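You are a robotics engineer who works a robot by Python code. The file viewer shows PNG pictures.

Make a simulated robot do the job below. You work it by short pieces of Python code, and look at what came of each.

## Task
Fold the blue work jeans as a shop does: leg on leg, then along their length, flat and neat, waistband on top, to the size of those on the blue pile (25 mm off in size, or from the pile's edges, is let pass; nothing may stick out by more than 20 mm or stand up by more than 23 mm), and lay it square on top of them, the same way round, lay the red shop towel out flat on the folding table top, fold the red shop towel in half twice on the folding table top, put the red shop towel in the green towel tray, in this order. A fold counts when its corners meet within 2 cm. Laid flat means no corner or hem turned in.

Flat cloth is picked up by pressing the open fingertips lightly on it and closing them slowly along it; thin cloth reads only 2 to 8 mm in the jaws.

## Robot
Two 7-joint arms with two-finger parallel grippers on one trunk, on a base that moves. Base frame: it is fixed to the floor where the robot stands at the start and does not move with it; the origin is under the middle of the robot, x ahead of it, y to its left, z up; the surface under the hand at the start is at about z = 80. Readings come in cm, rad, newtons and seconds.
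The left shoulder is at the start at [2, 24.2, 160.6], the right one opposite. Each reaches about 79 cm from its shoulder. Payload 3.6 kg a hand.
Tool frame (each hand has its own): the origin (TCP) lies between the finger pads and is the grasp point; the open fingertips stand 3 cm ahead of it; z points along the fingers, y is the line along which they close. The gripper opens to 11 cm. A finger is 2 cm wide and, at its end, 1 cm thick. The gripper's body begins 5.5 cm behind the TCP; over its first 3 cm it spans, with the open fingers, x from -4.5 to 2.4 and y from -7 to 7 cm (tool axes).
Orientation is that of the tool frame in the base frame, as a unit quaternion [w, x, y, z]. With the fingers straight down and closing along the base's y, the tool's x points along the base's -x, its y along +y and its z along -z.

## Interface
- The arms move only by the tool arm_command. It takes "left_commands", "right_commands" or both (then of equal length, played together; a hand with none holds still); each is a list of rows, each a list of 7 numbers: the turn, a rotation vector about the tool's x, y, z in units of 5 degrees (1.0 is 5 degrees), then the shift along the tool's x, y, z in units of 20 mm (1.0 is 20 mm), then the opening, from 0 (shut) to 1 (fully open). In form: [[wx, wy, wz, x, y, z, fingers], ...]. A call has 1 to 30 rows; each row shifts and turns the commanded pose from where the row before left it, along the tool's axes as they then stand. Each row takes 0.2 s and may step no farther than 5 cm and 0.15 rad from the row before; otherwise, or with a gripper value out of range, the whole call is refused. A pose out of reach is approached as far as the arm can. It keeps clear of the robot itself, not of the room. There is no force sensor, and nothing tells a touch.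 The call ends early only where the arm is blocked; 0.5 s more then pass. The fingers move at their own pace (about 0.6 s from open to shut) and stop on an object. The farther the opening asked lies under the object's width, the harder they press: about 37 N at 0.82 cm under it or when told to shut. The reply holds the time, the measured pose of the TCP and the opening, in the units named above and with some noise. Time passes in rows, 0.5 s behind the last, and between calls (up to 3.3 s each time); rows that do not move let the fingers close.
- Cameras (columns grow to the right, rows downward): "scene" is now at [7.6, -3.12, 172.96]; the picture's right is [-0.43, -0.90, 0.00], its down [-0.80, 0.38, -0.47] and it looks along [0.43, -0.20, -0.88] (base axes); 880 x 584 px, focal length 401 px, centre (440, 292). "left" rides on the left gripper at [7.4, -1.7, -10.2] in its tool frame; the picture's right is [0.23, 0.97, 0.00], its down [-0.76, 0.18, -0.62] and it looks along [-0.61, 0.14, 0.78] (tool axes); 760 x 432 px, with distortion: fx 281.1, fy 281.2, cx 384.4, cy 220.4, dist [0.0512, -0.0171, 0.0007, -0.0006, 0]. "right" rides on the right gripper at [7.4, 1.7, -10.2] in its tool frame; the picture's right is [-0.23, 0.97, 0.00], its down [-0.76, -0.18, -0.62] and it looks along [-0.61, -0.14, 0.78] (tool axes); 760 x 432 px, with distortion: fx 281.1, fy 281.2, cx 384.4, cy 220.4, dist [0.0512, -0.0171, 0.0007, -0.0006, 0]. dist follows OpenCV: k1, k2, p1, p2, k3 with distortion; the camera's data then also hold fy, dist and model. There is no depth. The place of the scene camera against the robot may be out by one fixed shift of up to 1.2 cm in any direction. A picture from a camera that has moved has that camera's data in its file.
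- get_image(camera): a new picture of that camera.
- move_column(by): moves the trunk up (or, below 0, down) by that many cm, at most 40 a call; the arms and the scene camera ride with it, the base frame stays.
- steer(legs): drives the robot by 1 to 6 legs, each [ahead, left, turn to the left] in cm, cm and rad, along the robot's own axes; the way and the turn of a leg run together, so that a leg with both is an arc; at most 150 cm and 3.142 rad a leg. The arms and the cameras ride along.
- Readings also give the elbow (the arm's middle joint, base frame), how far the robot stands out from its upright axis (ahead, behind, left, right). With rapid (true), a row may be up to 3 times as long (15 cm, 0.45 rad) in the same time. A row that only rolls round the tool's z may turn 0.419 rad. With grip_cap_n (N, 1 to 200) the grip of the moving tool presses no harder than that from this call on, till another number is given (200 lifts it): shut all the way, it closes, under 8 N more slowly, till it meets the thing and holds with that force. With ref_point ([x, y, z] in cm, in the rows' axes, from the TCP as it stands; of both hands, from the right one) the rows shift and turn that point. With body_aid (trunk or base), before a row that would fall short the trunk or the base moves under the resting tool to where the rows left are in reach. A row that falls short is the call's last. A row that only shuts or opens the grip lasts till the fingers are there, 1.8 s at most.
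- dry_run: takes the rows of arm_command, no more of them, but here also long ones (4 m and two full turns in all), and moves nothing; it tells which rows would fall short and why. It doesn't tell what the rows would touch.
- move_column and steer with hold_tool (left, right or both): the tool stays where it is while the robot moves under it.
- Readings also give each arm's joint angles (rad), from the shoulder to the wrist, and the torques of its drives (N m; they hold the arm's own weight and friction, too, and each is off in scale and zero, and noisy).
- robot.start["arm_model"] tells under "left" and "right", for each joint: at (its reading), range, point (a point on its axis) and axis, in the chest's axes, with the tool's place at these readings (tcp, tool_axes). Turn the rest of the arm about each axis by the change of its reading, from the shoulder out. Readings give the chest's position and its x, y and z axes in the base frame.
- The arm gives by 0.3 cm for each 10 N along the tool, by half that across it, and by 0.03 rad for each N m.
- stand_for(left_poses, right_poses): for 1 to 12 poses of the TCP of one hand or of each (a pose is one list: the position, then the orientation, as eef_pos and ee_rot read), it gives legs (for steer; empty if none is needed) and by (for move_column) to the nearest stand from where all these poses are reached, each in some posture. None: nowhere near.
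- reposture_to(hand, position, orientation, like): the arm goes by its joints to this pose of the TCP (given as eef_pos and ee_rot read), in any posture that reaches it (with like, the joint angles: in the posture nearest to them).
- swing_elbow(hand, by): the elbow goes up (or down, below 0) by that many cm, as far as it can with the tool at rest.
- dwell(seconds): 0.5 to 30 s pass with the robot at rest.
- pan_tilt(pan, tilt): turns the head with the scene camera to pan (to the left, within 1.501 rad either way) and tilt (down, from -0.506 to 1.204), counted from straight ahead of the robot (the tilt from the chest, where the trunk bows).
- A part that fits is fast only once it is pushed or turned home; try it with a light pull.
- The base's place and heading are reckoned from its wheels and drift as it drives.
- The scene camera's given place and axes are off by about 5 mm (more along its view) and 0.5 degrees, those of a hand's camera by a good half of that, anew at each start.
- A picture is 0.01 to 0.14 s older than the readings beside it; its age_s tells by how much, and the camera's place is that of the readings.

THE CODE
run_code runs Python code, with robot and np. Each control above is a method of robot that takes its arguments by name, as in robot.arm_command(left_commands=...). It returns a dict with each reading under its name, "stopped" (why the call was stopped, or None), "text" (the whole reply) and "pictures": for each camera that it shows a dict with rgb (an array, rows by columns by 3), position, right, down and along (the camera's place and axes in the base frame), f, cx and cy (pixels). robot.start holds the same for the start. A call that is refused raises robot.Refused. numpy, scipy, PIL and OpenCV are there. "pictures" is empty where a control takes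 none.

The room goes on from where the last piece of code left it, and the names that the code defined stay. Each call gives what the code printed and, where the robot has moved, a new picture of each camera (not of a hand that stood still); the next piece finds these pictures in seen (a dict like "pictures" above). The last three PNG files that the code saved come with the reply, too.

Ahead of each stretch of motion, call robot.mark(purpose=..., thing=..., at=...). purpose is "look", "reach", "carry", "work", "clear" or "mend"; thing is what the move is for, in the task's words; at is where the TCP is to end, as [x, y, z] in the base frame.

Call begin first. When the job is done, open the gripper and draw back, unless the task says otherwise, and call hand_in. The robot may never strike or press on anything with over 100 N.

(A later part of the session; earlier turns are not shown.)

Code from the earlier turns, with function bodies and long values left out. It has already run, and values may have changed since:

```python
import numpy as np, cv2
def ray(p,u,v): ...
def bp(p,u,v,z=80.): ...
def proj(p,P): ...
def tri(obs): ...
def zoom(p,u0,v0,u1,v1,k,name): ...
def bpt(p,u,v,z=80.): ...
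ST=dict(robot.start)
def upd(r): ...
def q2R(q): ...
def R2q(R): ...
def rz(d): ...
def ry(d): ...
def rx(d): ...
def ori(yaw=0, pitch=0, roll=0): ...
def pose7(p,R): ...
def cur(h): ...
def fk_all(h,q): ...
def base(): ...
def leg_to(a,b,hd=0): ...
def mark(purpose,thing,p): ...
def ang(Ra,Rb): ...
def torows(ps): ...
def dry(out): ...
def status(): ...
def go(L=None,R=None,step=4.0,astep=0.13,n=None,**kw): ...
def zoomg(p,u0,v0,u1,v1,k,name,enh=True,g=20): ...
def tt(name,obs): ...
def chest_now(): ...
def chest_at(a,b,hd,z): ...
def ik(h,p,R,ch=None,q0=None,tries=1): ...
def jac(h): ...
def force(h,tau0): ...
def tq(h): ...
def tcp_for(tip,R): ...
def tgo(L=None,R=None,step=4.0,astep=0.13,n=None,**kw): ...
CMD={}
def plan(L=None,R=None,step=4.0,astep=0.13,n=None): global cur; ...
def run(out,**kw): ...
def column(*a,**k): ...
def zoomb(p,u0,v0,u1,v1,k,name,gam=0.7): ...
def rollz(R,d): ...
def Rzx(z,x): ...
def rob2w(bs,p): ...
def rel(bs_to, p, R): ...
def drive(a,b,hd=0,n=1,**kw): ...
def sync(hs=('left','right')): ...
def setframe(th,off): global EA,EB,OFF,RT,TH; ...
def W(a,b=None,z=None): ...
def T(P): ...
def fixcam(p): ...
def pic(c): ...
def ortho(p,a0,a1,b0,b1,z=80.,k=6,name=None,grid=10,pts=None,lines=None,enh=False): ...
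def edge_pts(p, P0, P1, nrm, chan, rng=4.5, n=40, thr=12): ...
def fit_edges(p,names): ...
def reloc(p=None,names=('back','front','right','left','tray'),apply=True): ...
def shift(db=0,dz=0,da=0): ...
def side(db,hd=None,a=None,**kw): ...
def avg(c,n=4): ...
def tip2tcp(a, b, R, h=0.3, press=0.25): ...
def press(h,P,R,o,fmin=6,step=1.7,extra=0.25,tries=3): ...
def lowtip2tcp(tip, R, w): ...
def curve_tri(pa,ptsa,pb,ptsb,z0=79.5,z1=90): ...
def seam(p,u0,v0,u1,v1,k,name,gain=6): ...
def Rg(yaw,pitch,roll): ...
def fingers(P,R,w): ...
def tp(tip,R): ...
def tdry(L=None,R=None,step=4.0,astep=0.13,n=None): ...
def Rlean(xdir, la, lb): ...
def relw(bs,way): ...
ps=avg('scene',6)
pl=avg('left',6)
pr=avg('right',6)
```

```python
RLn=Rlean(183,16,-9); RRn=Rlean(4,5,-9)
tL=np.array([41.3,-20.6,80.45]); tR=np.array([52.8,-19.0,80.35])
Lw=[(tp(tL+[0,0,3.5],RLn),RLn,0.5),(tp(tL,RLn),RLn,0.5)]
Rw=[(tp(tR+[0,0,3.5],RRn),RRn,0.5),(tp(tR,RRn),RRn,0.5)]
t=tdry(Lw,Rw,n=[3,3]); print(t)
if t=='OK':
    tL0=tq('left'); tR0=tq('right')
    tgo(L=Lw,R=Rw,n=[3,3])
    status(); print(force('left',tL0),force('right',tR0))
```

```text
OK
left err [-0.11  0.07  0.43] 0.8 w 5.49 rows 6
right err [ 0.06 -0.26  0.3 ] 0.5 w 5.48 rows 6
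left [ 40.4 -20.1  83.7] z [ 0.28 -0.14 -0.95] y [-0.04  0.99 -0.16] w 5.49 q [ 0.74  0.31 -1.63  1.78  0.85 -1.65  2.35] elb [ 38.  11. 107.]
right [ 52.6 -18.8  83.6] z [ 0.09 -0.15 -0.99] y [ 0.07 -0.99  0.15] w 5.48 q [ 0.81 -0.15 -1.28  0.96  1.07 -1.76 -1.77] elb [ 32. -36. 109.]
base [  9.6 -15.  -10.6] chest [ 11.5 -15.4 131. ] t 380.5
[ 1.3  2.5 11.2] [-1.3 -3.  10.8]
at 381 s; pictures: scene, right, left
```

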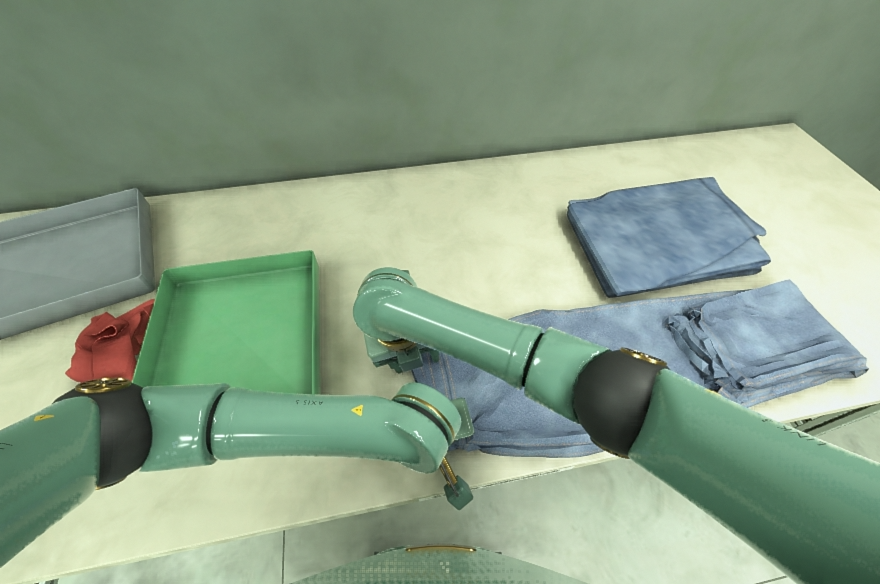

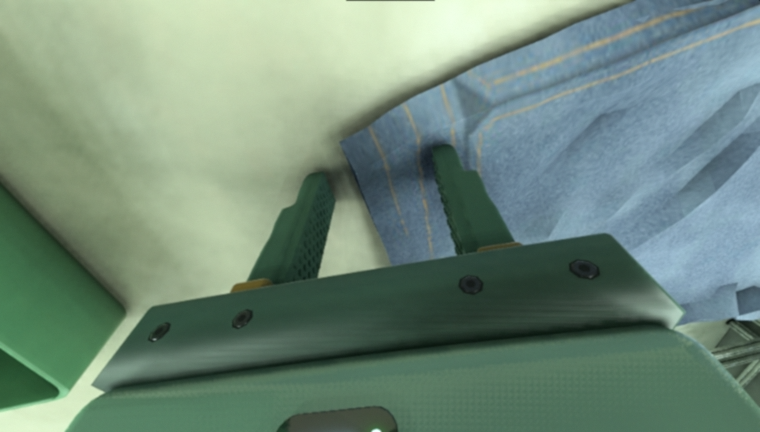

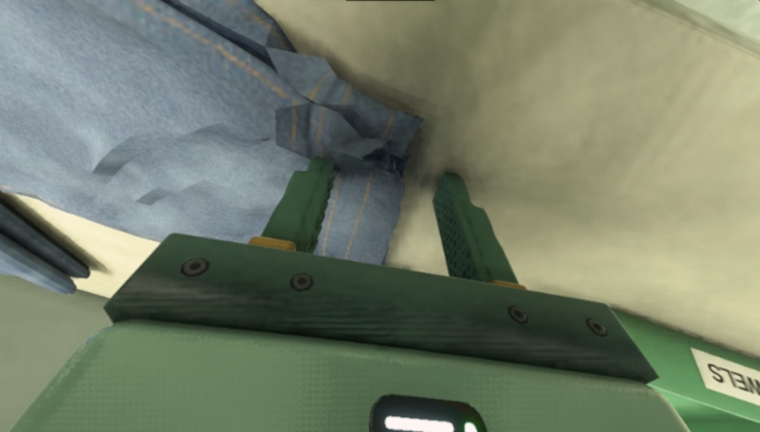

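```python
Lw=[(tp(tL+[0.1,-1.7,-0.15],RLn),RLn,0.0),(None,None,0.0)]
Rw=[(tp(tR+[0.1,-1.7,-0.2],RRn),RRn,0.0),(None,None,0.0)]
tgo(L=Lw,R=Rw,n=[8,1])
status(); print(force('left',tL0),force('right',tR0))
mark('work','blue work jeans: fold the waist over',[47,-91,87])
Lw=[(tp([41.3,-22.5,84],RLn),RLn,0.0),(tp([41.4,-24.0,89],RLn),RLn,0.0)]
Rw=[(tp([53,-20.9,84],RRn),RRn,0.0),(tp([53.1,-22.4,89],RRn),RRn,0.0)]
tgo(L=Lw,R=Rw,n=[3,3])
status()
```

```text
left err [-0.05  0.2   0.59] 0.5 w 0.71 rows 9
right err [-0.27  0.25  0.59] 0.3 w 0.81 rows 9
left [ 40.5 -21.7  83.7] z [ 0.28 -0.16 -0.95] y [-0.05  0.98 -0.18] w 0.71 q [ 0.74  0.26 -1.61  1.74  0.85 -1.64  2.34] elb [ 38.   9. 107.]
right [ 52.4 -20.   83.7] z [ 0.09 -0.16 -0.98] y [ 0.07 -0.98  0.16] w 0.81 q [ 0.81 -0.11 -1.27  1.01  1.08 -1.78 -1.77] elb [ 31. -37. 109.]
base [  9.6 -15.  -10.6] chest [ 11.5 -15.4 131.1] t 382.6
[ 4.3  4.1 15.3] [-4.7 -0.2 17. ]
left err [-0.1  -0.04  0.01] 0.4 w 0.49 rows 6
right err [-0.06  0.03 -0.03] 0.2 w 0.4 rows 6
left [ 40.5 -23.6  91.9] z [ 0.27 -0.15 -0.95] y [-0.05  0.98 -0.17] w 0.49 q [ 0.83  0.22 -1.53  1.91  1.12 -1.95  2.5 ] elb [ 40.   8. 109.]
right [ 52.8 -21.9  91.9] z [ 0.09 -0.16 -0.98] y [ 0.07 -0.98  0.16] w 0.4 q [ 0.86 -0.   -1.17  1.33  1.31 -2.17 -1.55] elb [ 32. -41. 110.]
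base [  9.6 -15.  -10.6] chest [ 11.7 -15.5 131. ] t 384.4
at 384 s; pictures: scene, right, left
```

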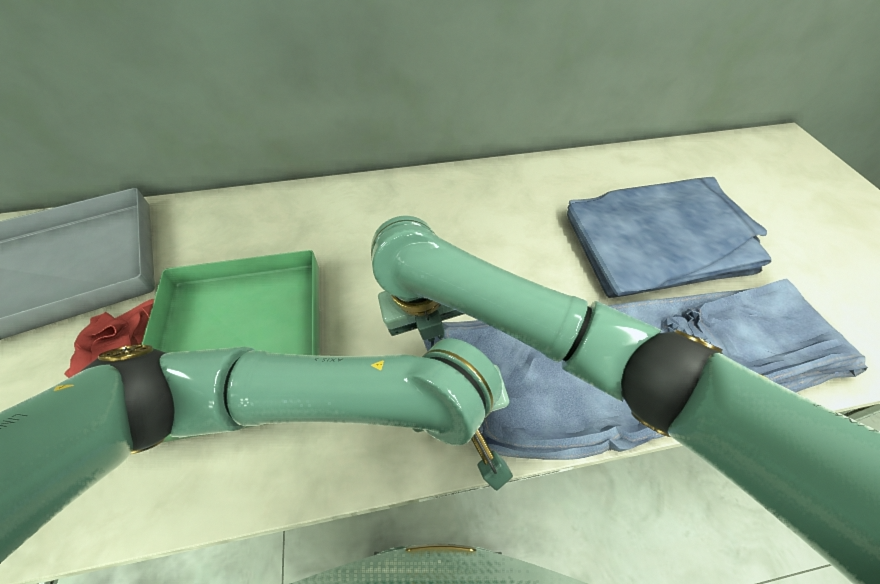

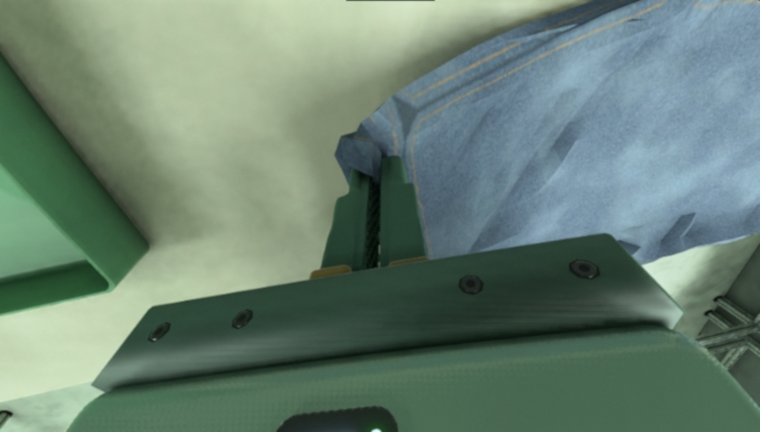

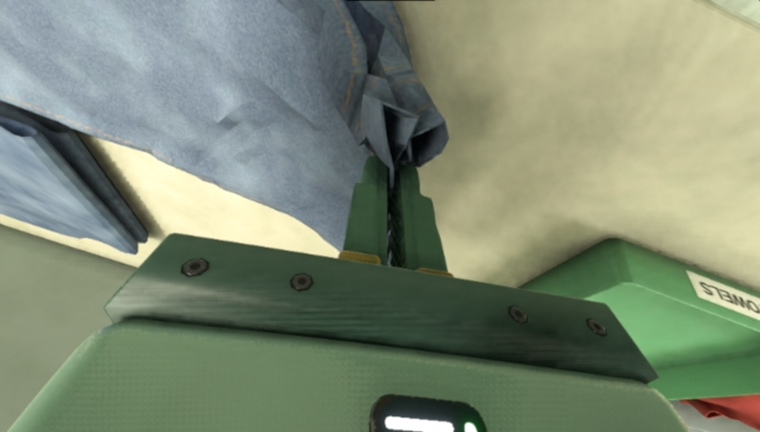

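```python
pl=avg('left',8); pr=avg('right',8); ps=avg('scene',8)
zoomb(pl,300,0,480,220,5,'z.png',gam=0.6)
zoomb(pr,310,60,470,230,6,'z2.png',gam=0.6)
zoomb(ps,400,290,660,480,4,'z3.png')
```

```text
at 384 s; pictures: z.png, z2.png, z3.png
```

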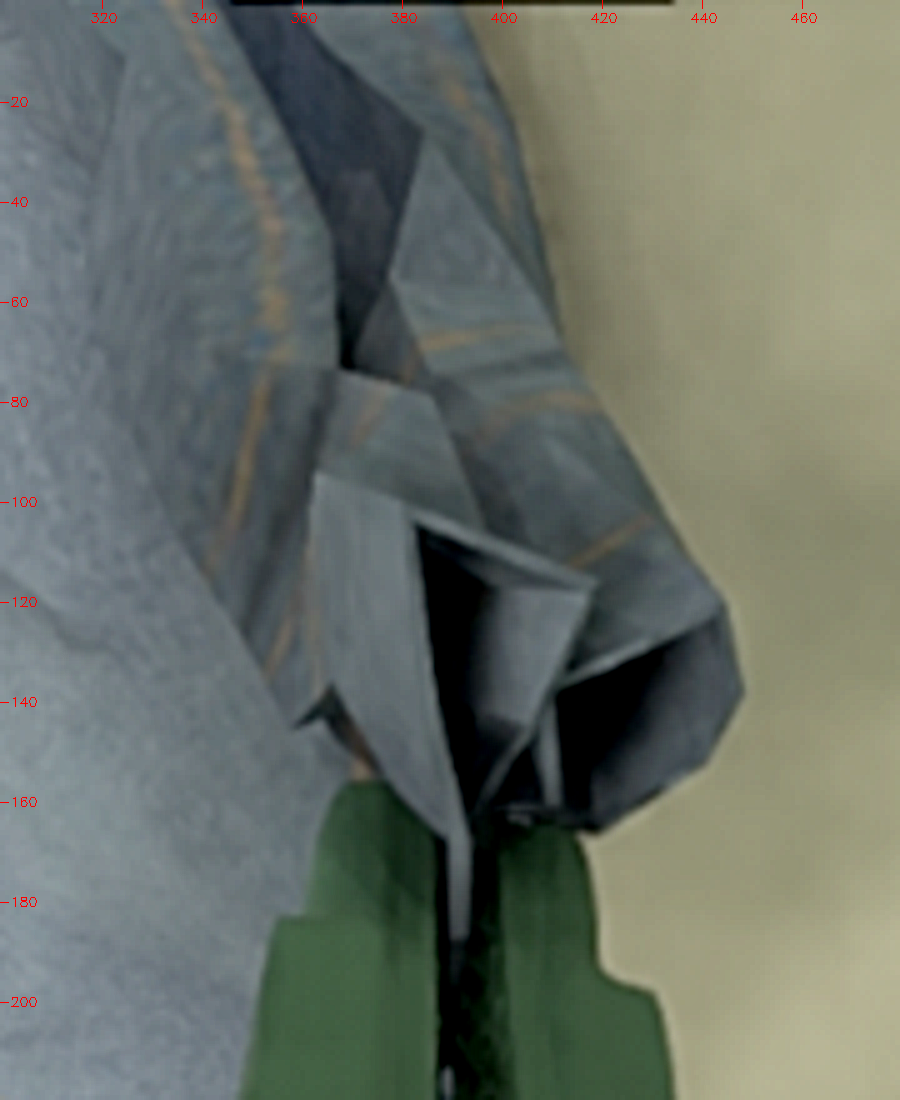

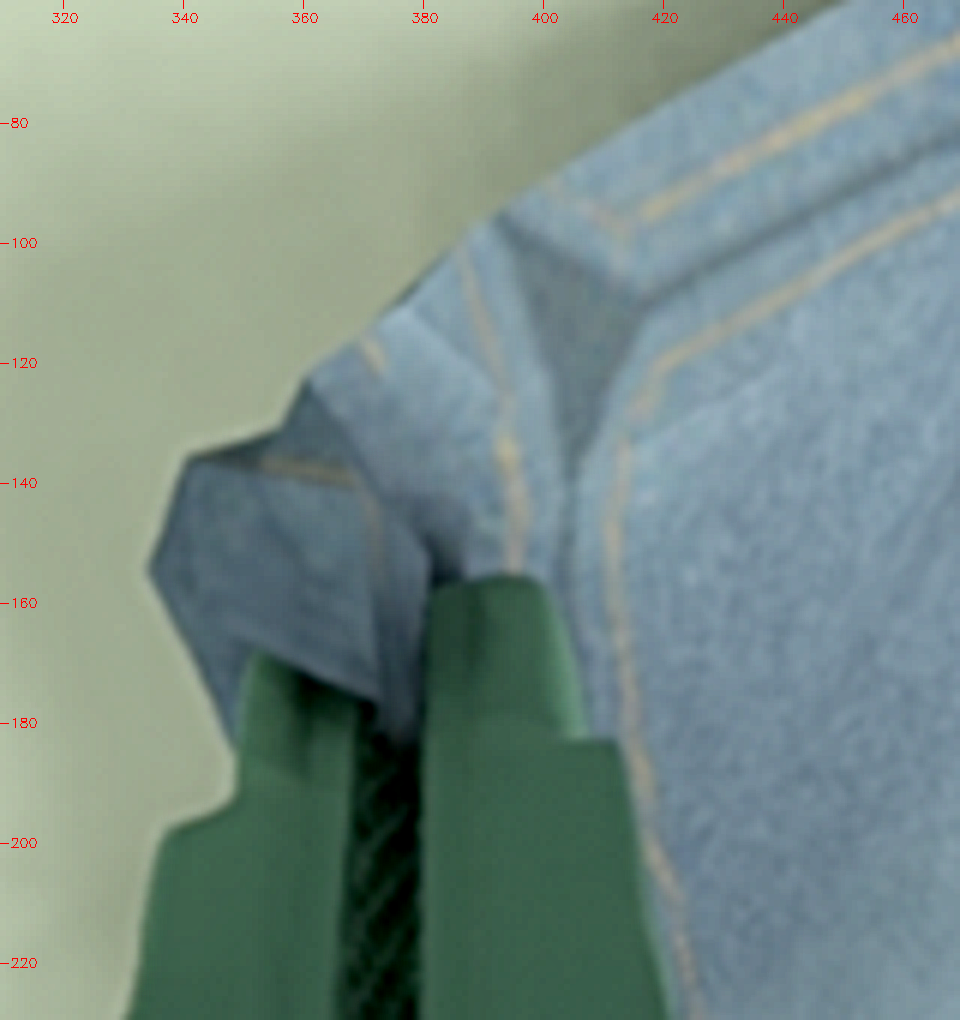

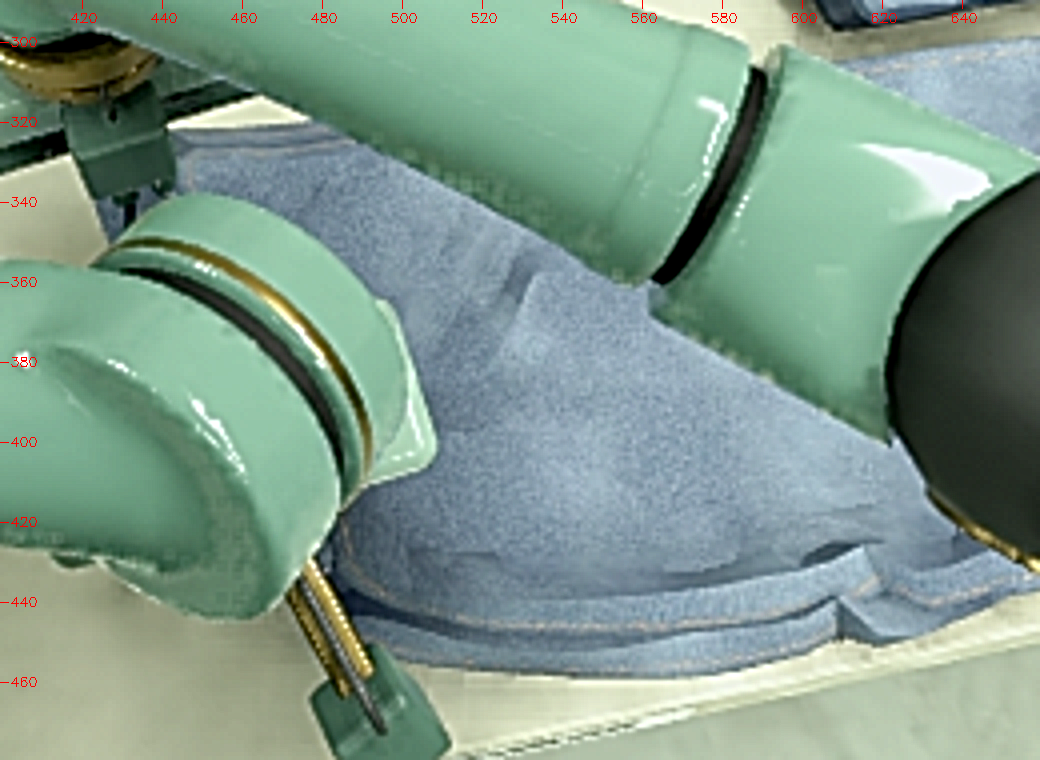

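```python
RL1=Rlean(180,14,-2); RR1=Rlean(0,5,0)
Lw=[(tp([41.5,-27,96],RLn),RLn,0.0),(tp([41.8,-31.5,101.5],RL1),RL1,0.0)]
Rw=[(tp([53.2,-25.5,96],RRn),RRn,0.0),(tp([53.6,-30.6,101.5],RR1),RR1,0.0)]
print(tdry(Lw,Rw,n=[3,4]))
tgo(L=Lw,R=Rw,n=[3,4])
status()
pl=avg('left',4)
zoomb(pl,300,0,480,220,5,'z.png',gam=0.6)
```

```text
OK
left err [-0.19  0.19  0.18] 0.1 w 0.49 rows 7
right err [ 0.03 -0.15 -0.1 ] 0.3 w 0.4 rows 7
left [ 40.9 -31.2 104.6] z [ 0.24 -0.03 -0.97] y [-0.    1.   -0.03] w 0.49 q [ 1.17 -0.11 -1.44  1.73  1.76 -2.36  2.76] elb [ 44.  -3. 118.]
right [ 53.4 -30.7 104.4] z [ 0.09  0.   -1.  ] y [ 0. -1. -0.] w 0.4 q [ 1.    0.3  -0.99  1.7   1.84 -2.43 -1.31] elb [ 33. -51. 114.]
base [  9.6 -15.  -10.6] chest [ 11.7 -15.6 131. ] t 386.3
at 386 s; pictures: scene, right, left, z.png
```

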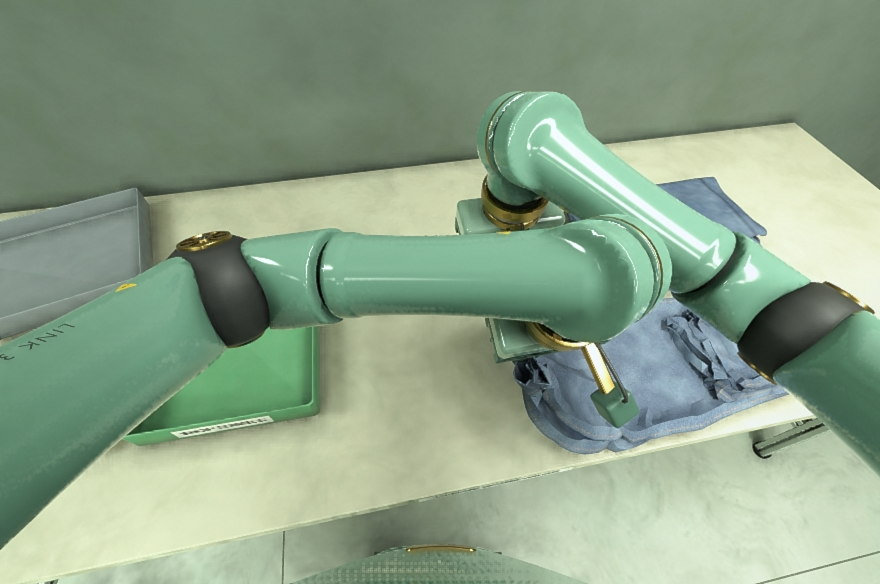

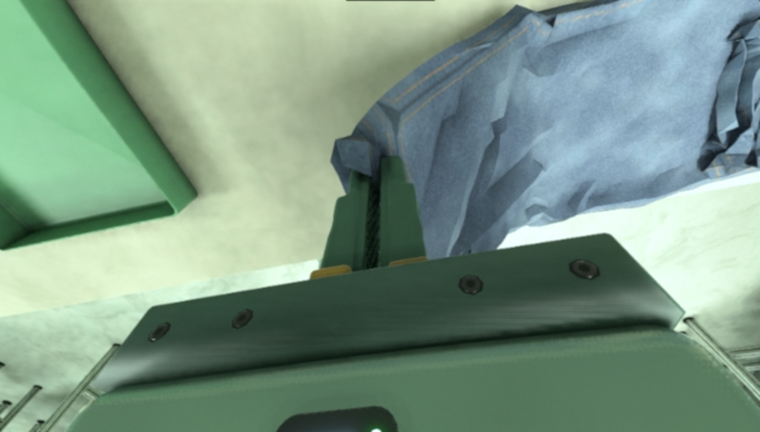

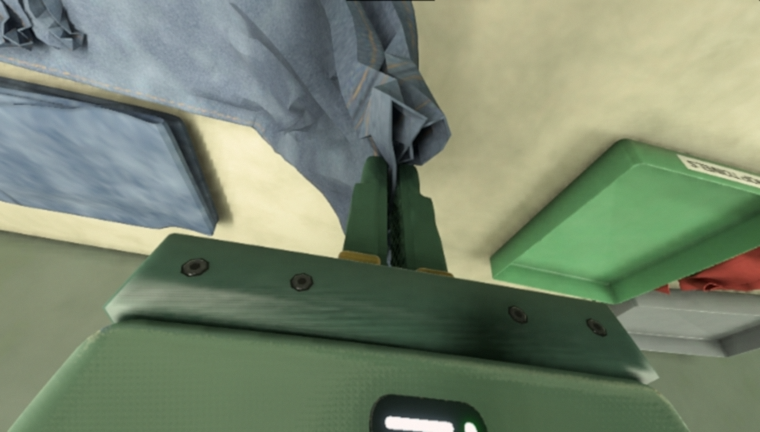

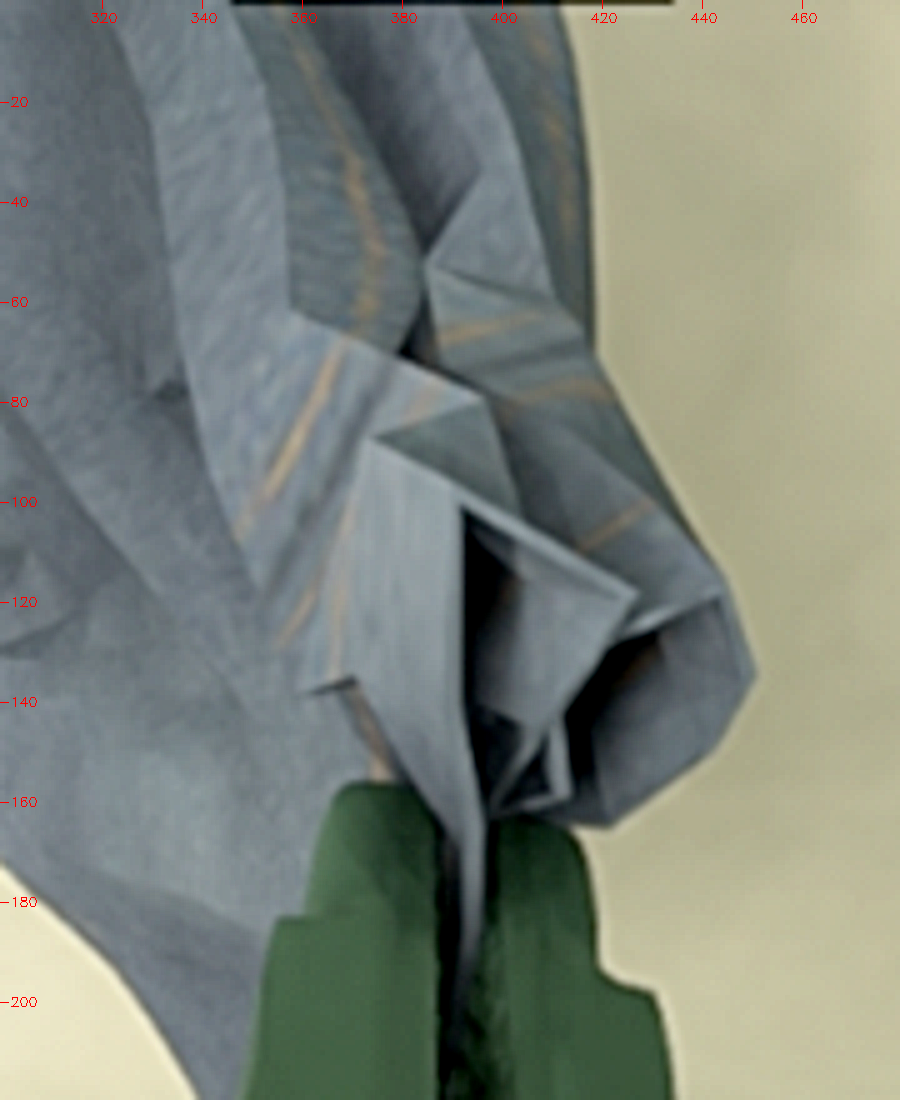

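```python
r=drive(9.8,-64,-10.6)
ps=reloc(); status()
ps=avg('scene',6); pl=avg('left',4); pr=avg('right',4)
ortho(ps,25,95,-110,-30,z=82,k=12,name='o.png',enh=True)
```

```text
base [ 10.2 -62.4 -10.6] None
fit [ 0.24 -0.38  0.23]  back:27/28 med 0.03 front:14/15 med 0.18 right:17/24 med 0.05
base now [  9.8 -62.1 -10.3]
left [ 41.2 -78.5 104.4] z [ 0.24 -0.03 -0.97] y [-0.    1.   -0.03] w 0.49 q [ 1.17 -0.11 -1.44  1.73  1.76 -2.36  2.76] elb [ 44. -50. 117.]
right [ 53.5 -77.9 104.3] z [ 0.09  0.   -1.  ] y [ 0.01 -1.   -0.  ] w 0.4 q [ 1.    0.3  -0.99  1.7   1.84 -2.43 -1.31] elb [ 33. -98. 114.]
base [  9.8 -62.1 -10.3] chest [ 11.9 -63.  130.9] t 389.3
at 390 s; pictures: scene, right, left, o.png
```

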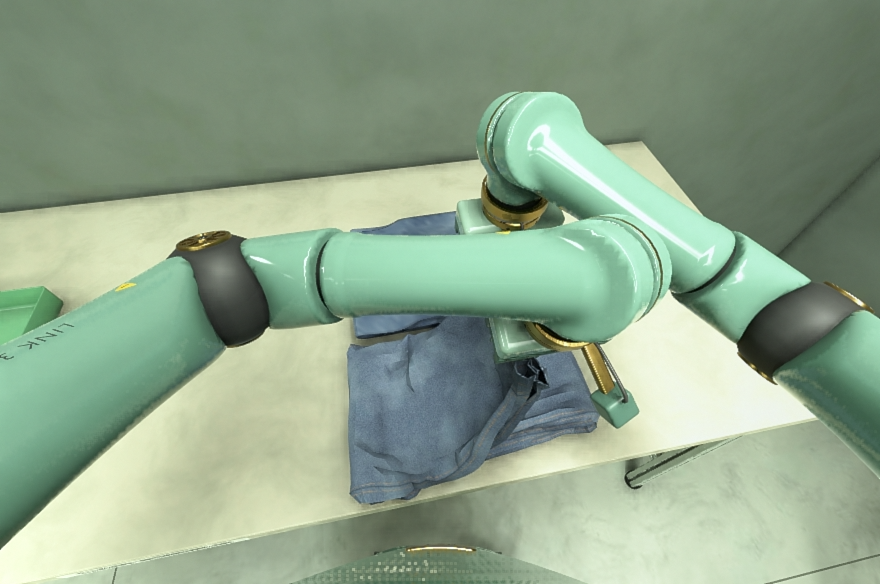

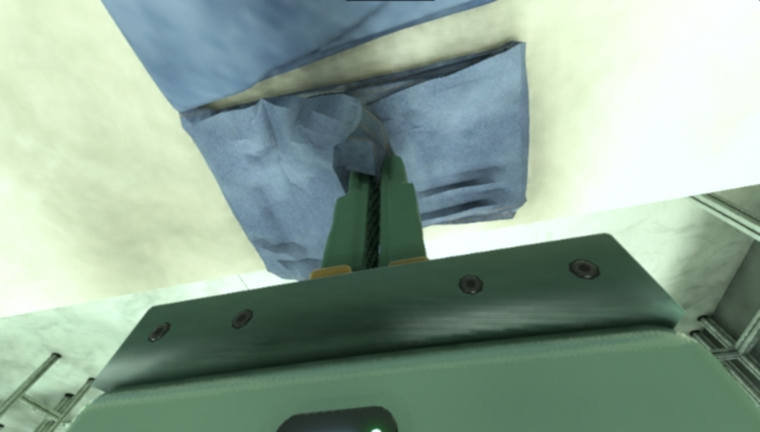

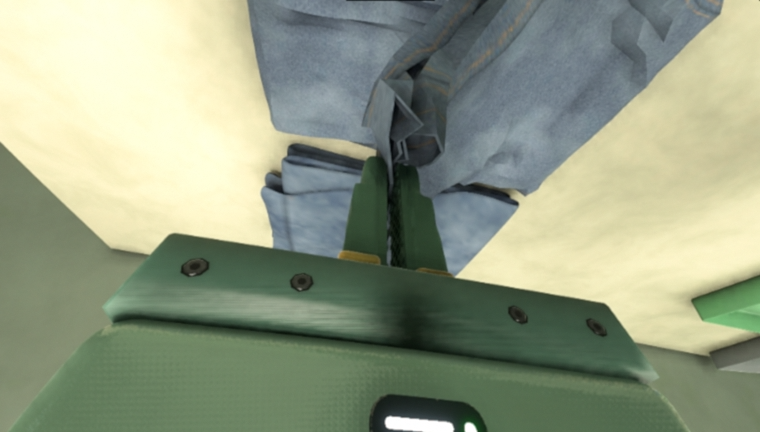

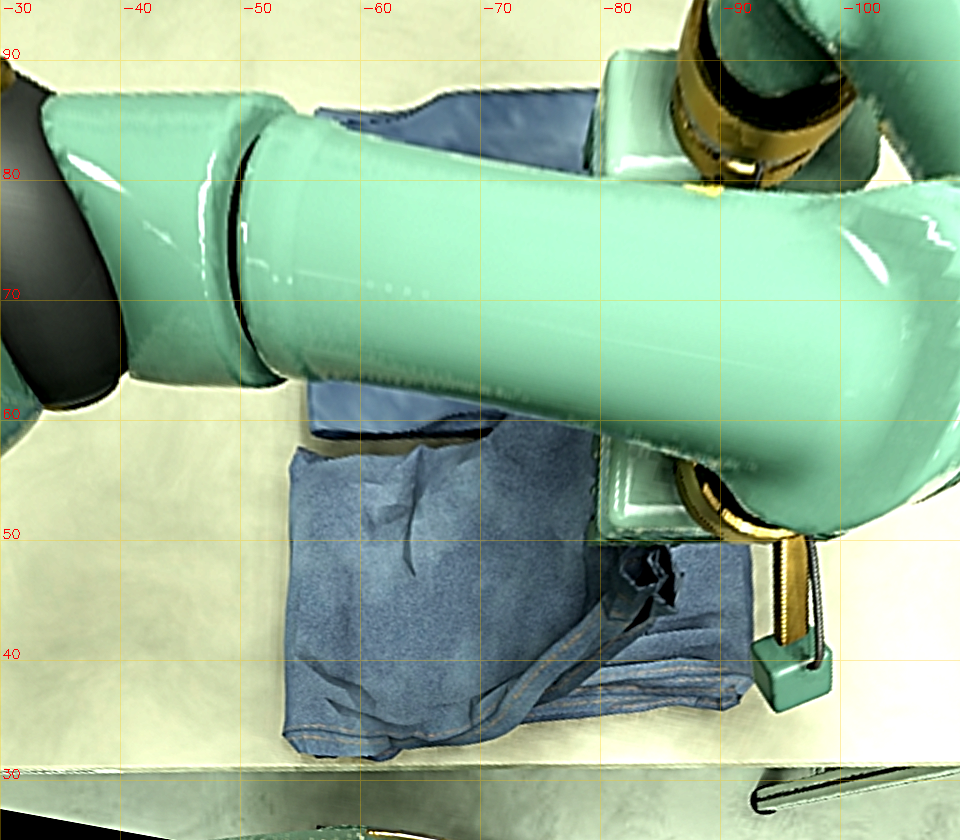

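```python
for bs in [(9.8,-84,-10.3),(9.8,-88,-10.3),(9.8,-86,-18),(9.8,-90,-5)]:
  for lb in (30,40):
    RLe=Rlean(176,18,lb); RRe=Rlean(-4,4,lb); RLm=Rlean(178,16,lb/2-3); RRm=Rlean(-2,5,lb/2+2)
    Lw=[(CMD['left'][0],CMD['left'][1],0.),(tp([42.3,-86,93],RLm),RLm,0.),(tp([42.6,-90.3,85],RLe),RLe,0.),(tp([42.6,-90.3,85],RLe)-4*RLe[:,2],RLe,0.)]
    Rw=[(CMD['right'][0],CMD['right'][1],0.),(tp([54.1,-86,93],RRm),RRm,0.),(tp([54.4,-90.8,85],RRe),RRe,0.),(tp([54.4,-90.8,85],RRe)-4*RRe[:,2],RRe,0.)]
    print(bs,lb,tdry(relw(bs,Lw),relw(bs,Rw),n=[8,4,4,2])[:200])
```

```text
(9.8, -84, -10.3) 30 OK
(9.8, -84, -10.3) 40 left hand would fall short: row 16 (row 16: the arm would meet the other arm; short by 1.2 cm and 0.052 rad; another posture of the arm reaches the last pose; with body_aid the robot looks for a place
(9.8, -88, -10.3) 30 left hand would fall short: row 8 (row 8: joint 4 at its end (1 is at the shoulder); short by 1.1 cm and 0.0 rad; another posture of the arm reaches the last pose; with body_aid the robot looks for a 
(9.8, -88, -10.3) 40 left hand would fall short: row 8 (row 8: joint 4 at its end (1 is at the shoulder); short by 1.1 cm and 0.0 rad; another posture of the arm reaches the last pose; with body_aid the robot looks for a 
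(9.8, -86, -18) 30 left hand would fall short: row 7, 8 (row 7: joint 4 at its end (1 is at the shoulder); short by 0.5 cm and 0.0 rad; another posture of the arm reaches the last pose; with body_aid the robot looks for
(9.8, -86, -18) 40 left hand would fall short: row 7, 8 (row 7: joint 4 at its end (1 is at the shoulder); short by 0.5 cm and 0.0 rad; another posture of the arm reaches the last pose; with body_aid the robot looks for
(9.8, -90, -5) 30 OK
(9.8, -90, -5) 40 OK
at 390 s; pictures: scene
```

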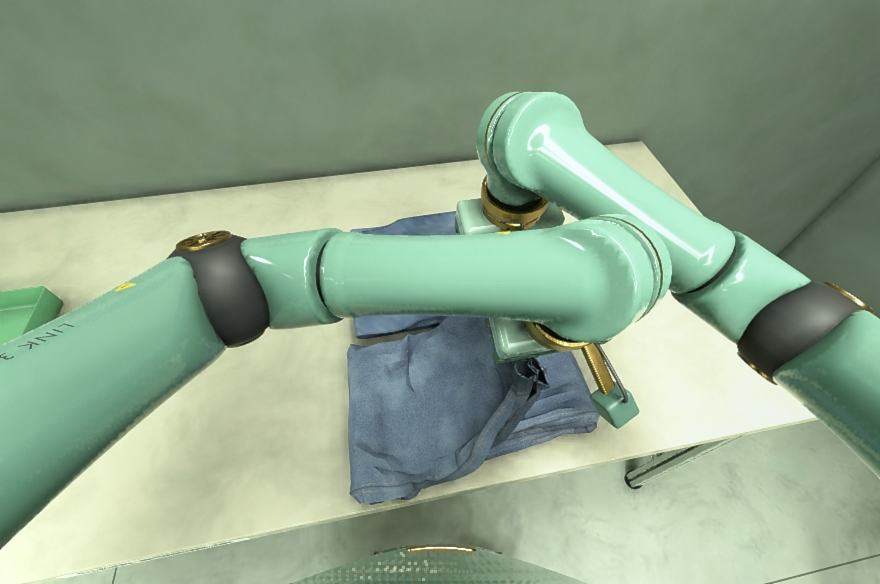

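```python
r=drive(9.5,-88,-4,hold_tool='both')
ps=reloc(); status()
lb=36
RLe=Rlean(176,18,lb); RRe=Rlean(-4,4,lb); RLm=Rlean(178,16,lb/2-3); RRm=Rlean(-2,5,lb/2+2)
Lw=[(tp([42.3,-85.3,93.5],RLm),RLm,0.),(tp([42.6,-88.5,87],RLe),RLe,0.)]
Rw=[(tp([54.1,-85.8,93.5],RRm),RRm,0.),(tp([54.4,-89.2,87],RRe),RRe,0.)]
tgo(L=Lw,R=Rw,n=[5,5])
status()
ps=avg('scene',4); pl=avg('left',4); pr=avg('right',4)
ortho(ps,25,95,-110,-30,z=82.5,k=12,name='o.png',enh=True)
```

```text
base [  9.1 -86.9  -4.3] None
fit [-0.08 -0.19 -0.27]  back:26/31 med 0.03 front:15/17 med 0.34 right:20/20 med -0.01
base now [  8.9 -87.2  -4.3]
left [ 41.2 -77.2 104.6] z [ 0.24 -0.03 -0.97] y [ 0.    1.   -0.03] w 0.49 q [ 1.05  0.65 -1.33  2.43  1.76 -2.31  2.54] elb [ 39. -48. 117.]
right [ 53.5 -76.7 104.3] z [ 0.09 -0.   -1.  ] y [ 0. -1.  0.] w 0.4 q [ 1.12 -0.3  -1.14  1.15  1.59 -2.26 -1.19] elb [  38. -102.  118.]
base [  8.9 -87.2  -4.3] chest [ 11.4 -87.1 130.8] t 395.2
left err [-0.01 -0.08 -0.03] 0.3 w 0.48 rows 10
right err [0.01 0.02 0.3 ] 0.2 w 0.4 rows 10
left [ 41.7 -90.3  89.3] z [ 0.3   0.56 -0.77] y [0.07 0.8  0.6 ] w 0.48 q [ 1.12 -0.22 -1.98  1.34  1.87 -2.42  2.58] elb [ 40. -75. 115.]
right [ 54.2 -90.9  89.7] z [ 0.07  0.59 -0.81] y [-0.07 -0.81 -0.59] w 0.4 q [ 0.6   0.24 -0.81  1.41  1.43 -1.44 -2.07] elb [  29. -118.  105.]
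base [  8.9 -87.2  -4.3] chest [ 11.4 -87.1 130.9] t 398.2
at 398 s; pictures: scene, right, left, o.png
```

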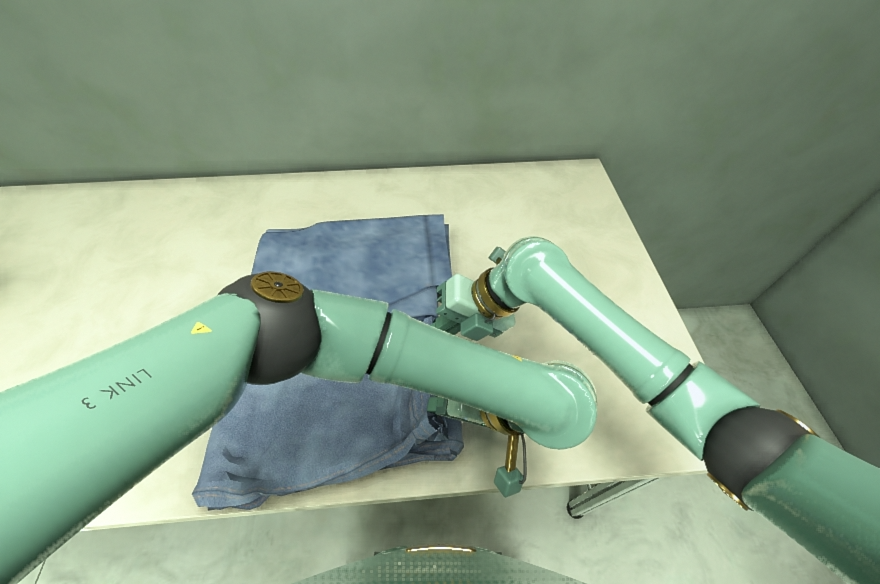

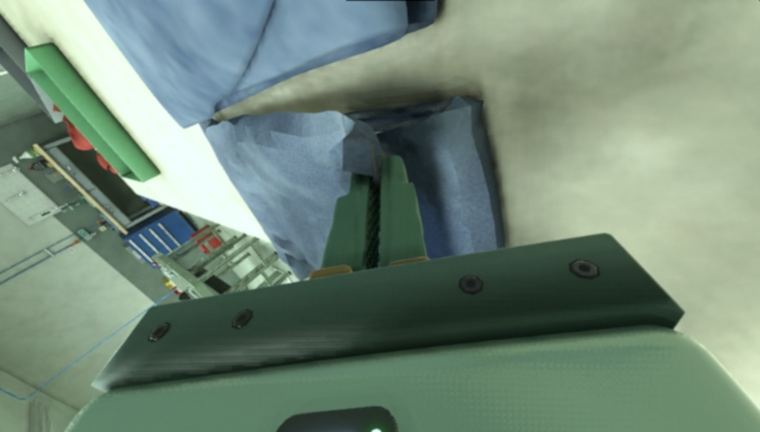

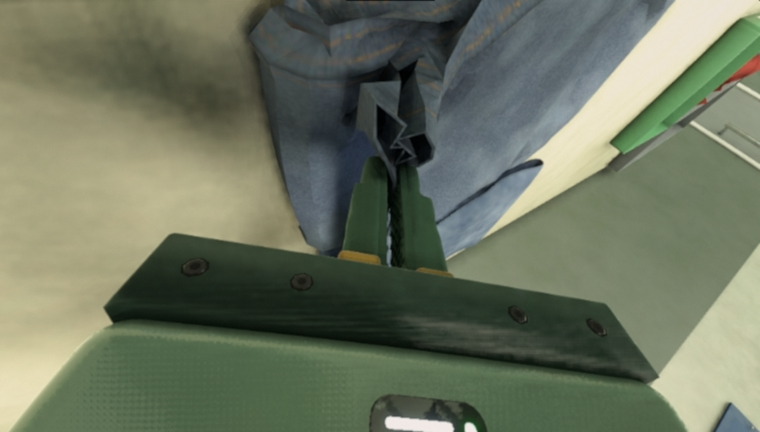

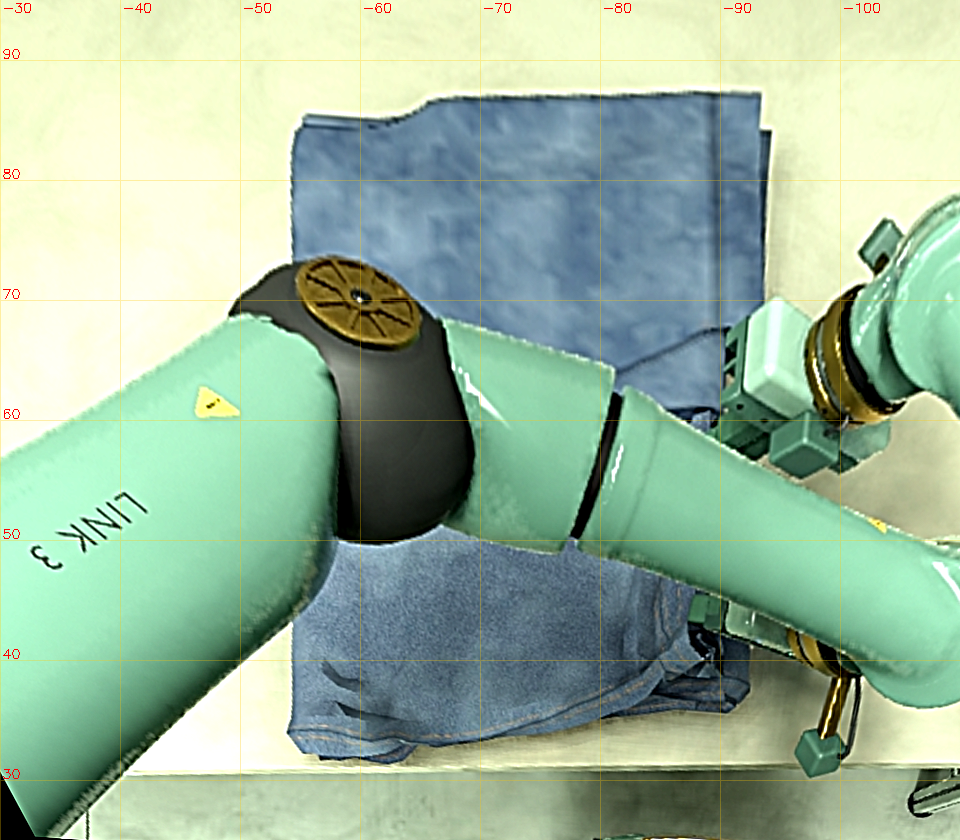

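```python
print('right fold',[bpt(pr,*uv,81.5).round(1).tolist() for uv in [(482,102),(495,170),(503,245)]],[bpt(pl,*uv,81.5).round(1).tolist() for uv in [(251,37),(270,140),(300,228)]])
tL0=tq('left'); tR0=tq('right')
Lw=[(tp([42.5,-91.0,86],RLe),RLe,0.),(tp([42.5,-91.9,84.3],RLe),RLe,0.)]
Rw=[(tp([54.4,-91.5,86],RRe),RRe,0.),(tp([54.4,-92.3,84.3],RRe),RRe,0.)]
tgo(L=Lw,R=Rw,n=[3,2])
status(); print(force('left',tL0),force('right',tR0))
ps=avg('scene',4); pl=avg('left',4); pr=avg('right',4)
ortho(ps,25,95,-110,-30,z=82.5,k=12,name='o.png',enh=True)
```

```text
right fold [[55.9, -92.3, 81.5], [51.8, -92.7, 81.5], [45.6, -92.8, 81.5]] [[37.9, -92.4, 81.5], [43.1, -92.6, 81.5], [53.1, -91.9, 81.5]]
left err [-0.04 -0.04  0.03] 0.2 w 0.49 rows 5
right err [-0.15  0.06  0.29] 0.2 w 0.4 rows 5
left [ 41.5 -93.6  86.6] z [ 0.31  0.56 -0.77] y [0.07 0.79 0.6 ] w 0.49 q [ 1.   -0.35 -1.96  1.06  1.71 -2.33  2.4 ] elb [ 37. -78. 113.]
right [ 54. -94.  87.] z [ 0.07  0.59 -0.81] y [-0.07 -0.8  -0.59] w 0.4 q [ 0.56  0.28 -0.78  1.36  1.46 -1.4  -2.2 ] elb [  27. -119.  105.]
base [  8.9 -87.2  -4.3] chest [ 11.4 -87.1 130.9] t 399.7
[-0.9  4.6  1.8] [ 4.3  2.8 -1.3]
at 400 s; pictures: scene, right, left, o.png
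```

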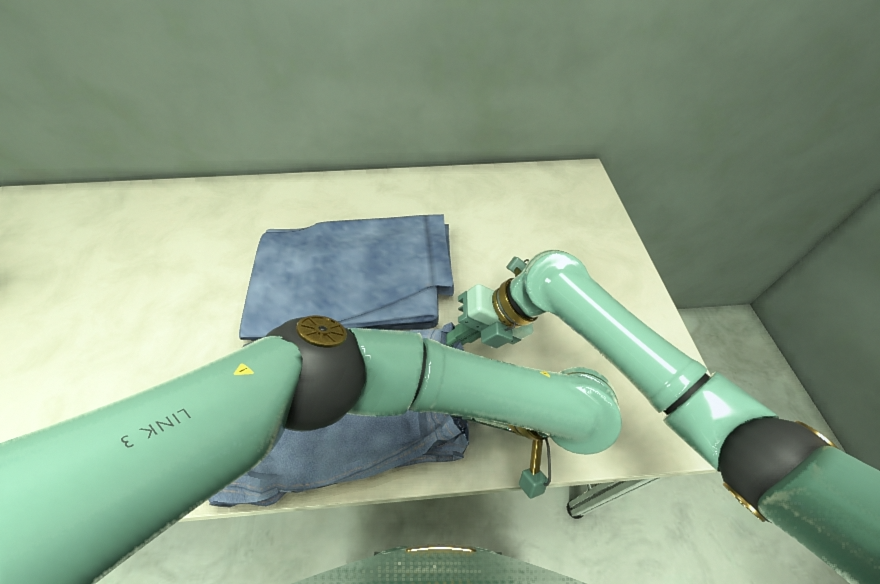

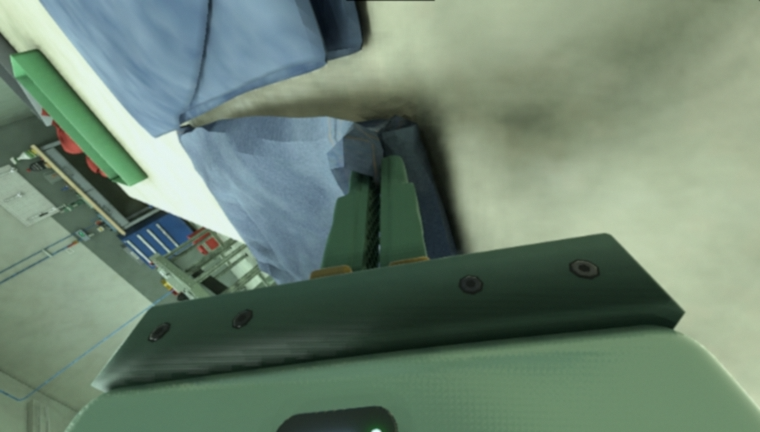

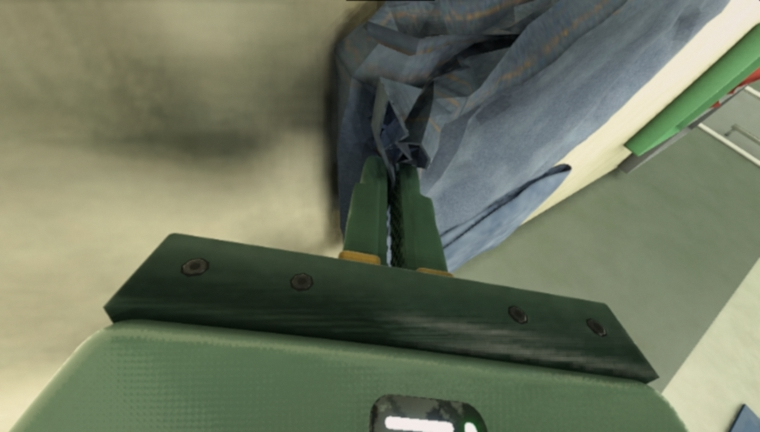

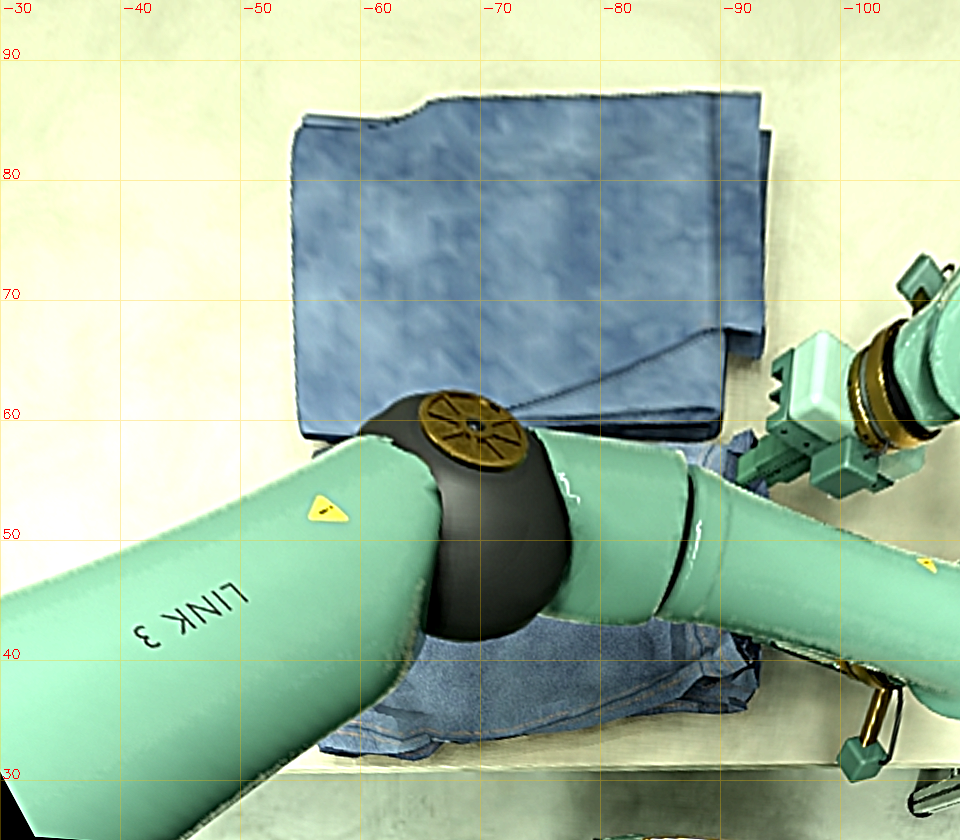

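```python
PLc,RLc=CMD['left']; PRc,RRc=CMD['right']
RLa=Rlean(176,18,24); RLb=Rlean(178,22,0); RLd=Rlean(180,28,-30); RRa=Rlean(-2,15,35)
tipL=PLc+3*RLc[:,2]; tipR=PRc+3*RRc[:,2]
Lw=[(PLc,RLc,0.2),(tp(tipL+[-0.5,-2.0,2.8],RLa),RLa,0.22),(tp([42,-88,92],RLb),RLb,0.4),(tp([50,-52,91],RLd),RLd,0.55)]
Rw=[(PRc,RRc,0.2),(PRc-3.5*RRc[:,2],RRc,0.22),(tp([54,-97,89],RRc),RRc,0.4),(tp([53,-98,89],RRa),RRa,0.55)]
t=tdry(Lw,Rw,n=[3,3,5,10]); print(t)
for bs,zc in [((11.5,-74.5,0),122),((11.5,-74.5,0),118),((11.5,-74.5,0),114),((13,-74.5,0),118),((13,-74.5,0),122)]:
    ch=chest_at(*bs,zc); o=[]
    for la in (25,35,42):
        A=Rlean(180,la,-45); B=Rlean(0,la,45)
        o.append((la,ik('left',tp([80.5,-58.5,85.2],A),A,ch,tries=2)[0],ik('right',tp([80,-90,85.2],B),B,ch,tries=2)[0]))
    print(bs,zc,o)
print({k:np.round(v,2) for k,v in ST.items() if 'chest' in k})
```

```text
OK
(11.5, -74.5, 0) 122 [(25, 0.0, 0.0), (35, 0.0, 0.0), (42, 0.0, 0.0)]
(11.5, -74.5, 0) 118 [(25, 0.0, 0.0), (35, 0.0, 0.0), (42, 0.0, 0.0)]
(11.5, -74.5, 0) 114 [(25, 0.0, 0.0), (35, 0.0, 0.0), (42, 0.0, 0.0)]
(13, -74.5, 0) 118 [(25, 0.0, 0.0), (35, 0.0, 0.0), (42, 0.0, 0.0)]
(13, -74.5, 0) 122 [(25, 0.0, 0.0), (35, 0.0, 0.0), (42, 0.0, 0.0)]
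{'chest position': array([-23.74, -83.76, 130.9 ]), 'chest axes': array([[ 0.86, -0.5 , -0.06],
       [ 0.51,  0.86,  0.  ],
       [ 0.05, -0.03,  1.  ]])}
at 400 s; pictures: scene
```

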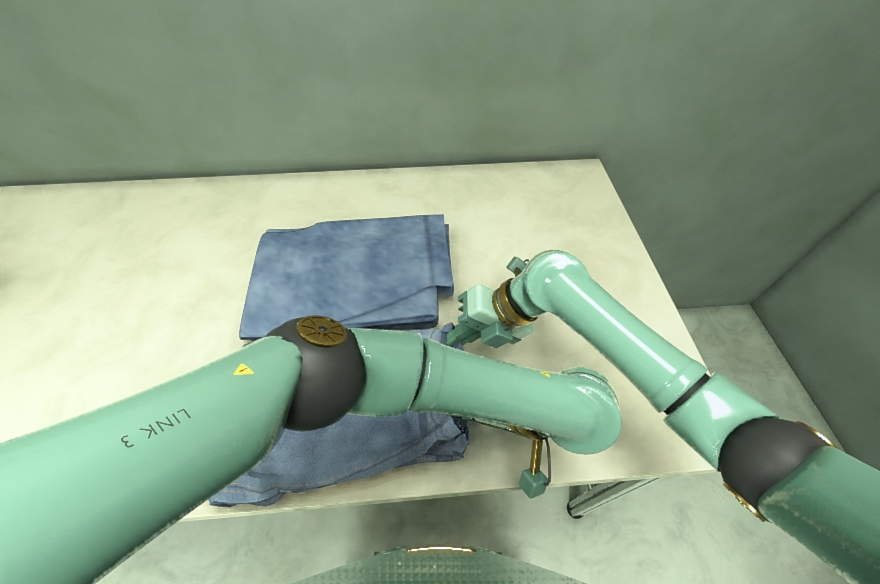

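```python
mark('clear','blue work jeans',Lw[-1][0])
tgo(L=Lw,R=Rw,n=[3,3,5,10])
status()
ps=avg('scene',8); pl=avg('left',4); pr=avg('right',4)
ortho(ps,25,95,-105,-45,z=83,k=14,name='o.png',enh=True,grid=5)
```

```text
left err [-0.38  0.05 -0.09] 0.1 w 6.02 rows 21
right err [-0.    0.05  0.21] 0.2 w 6.1 rows 21
left [ 48.2 -50.6  93.2] z [ 0.47 -0.44 -0.76] y [ 0.    0.87 -0.5 ] w 6.02 q [ 1.2   1.52 -1.95  1.92  1.79 -0.18  0.29] elb [ 21. -32. 128.]
right [ 52.2 -99.6  91.6] z [ 0.26  0.56 -0.79] y [-0.03 -0.81 -0.58] w 6.1 q [ 0.42  0.49 -0.68  1.74  1.34 -1.35 -2.1 ] elb [  23. -125.  105.]
base [  8.9 -87.2  -4.3] chest [ 11.4 -87.1 130.8] t 410.5
at 410 s; pictures: scene, right, left, o.png
```

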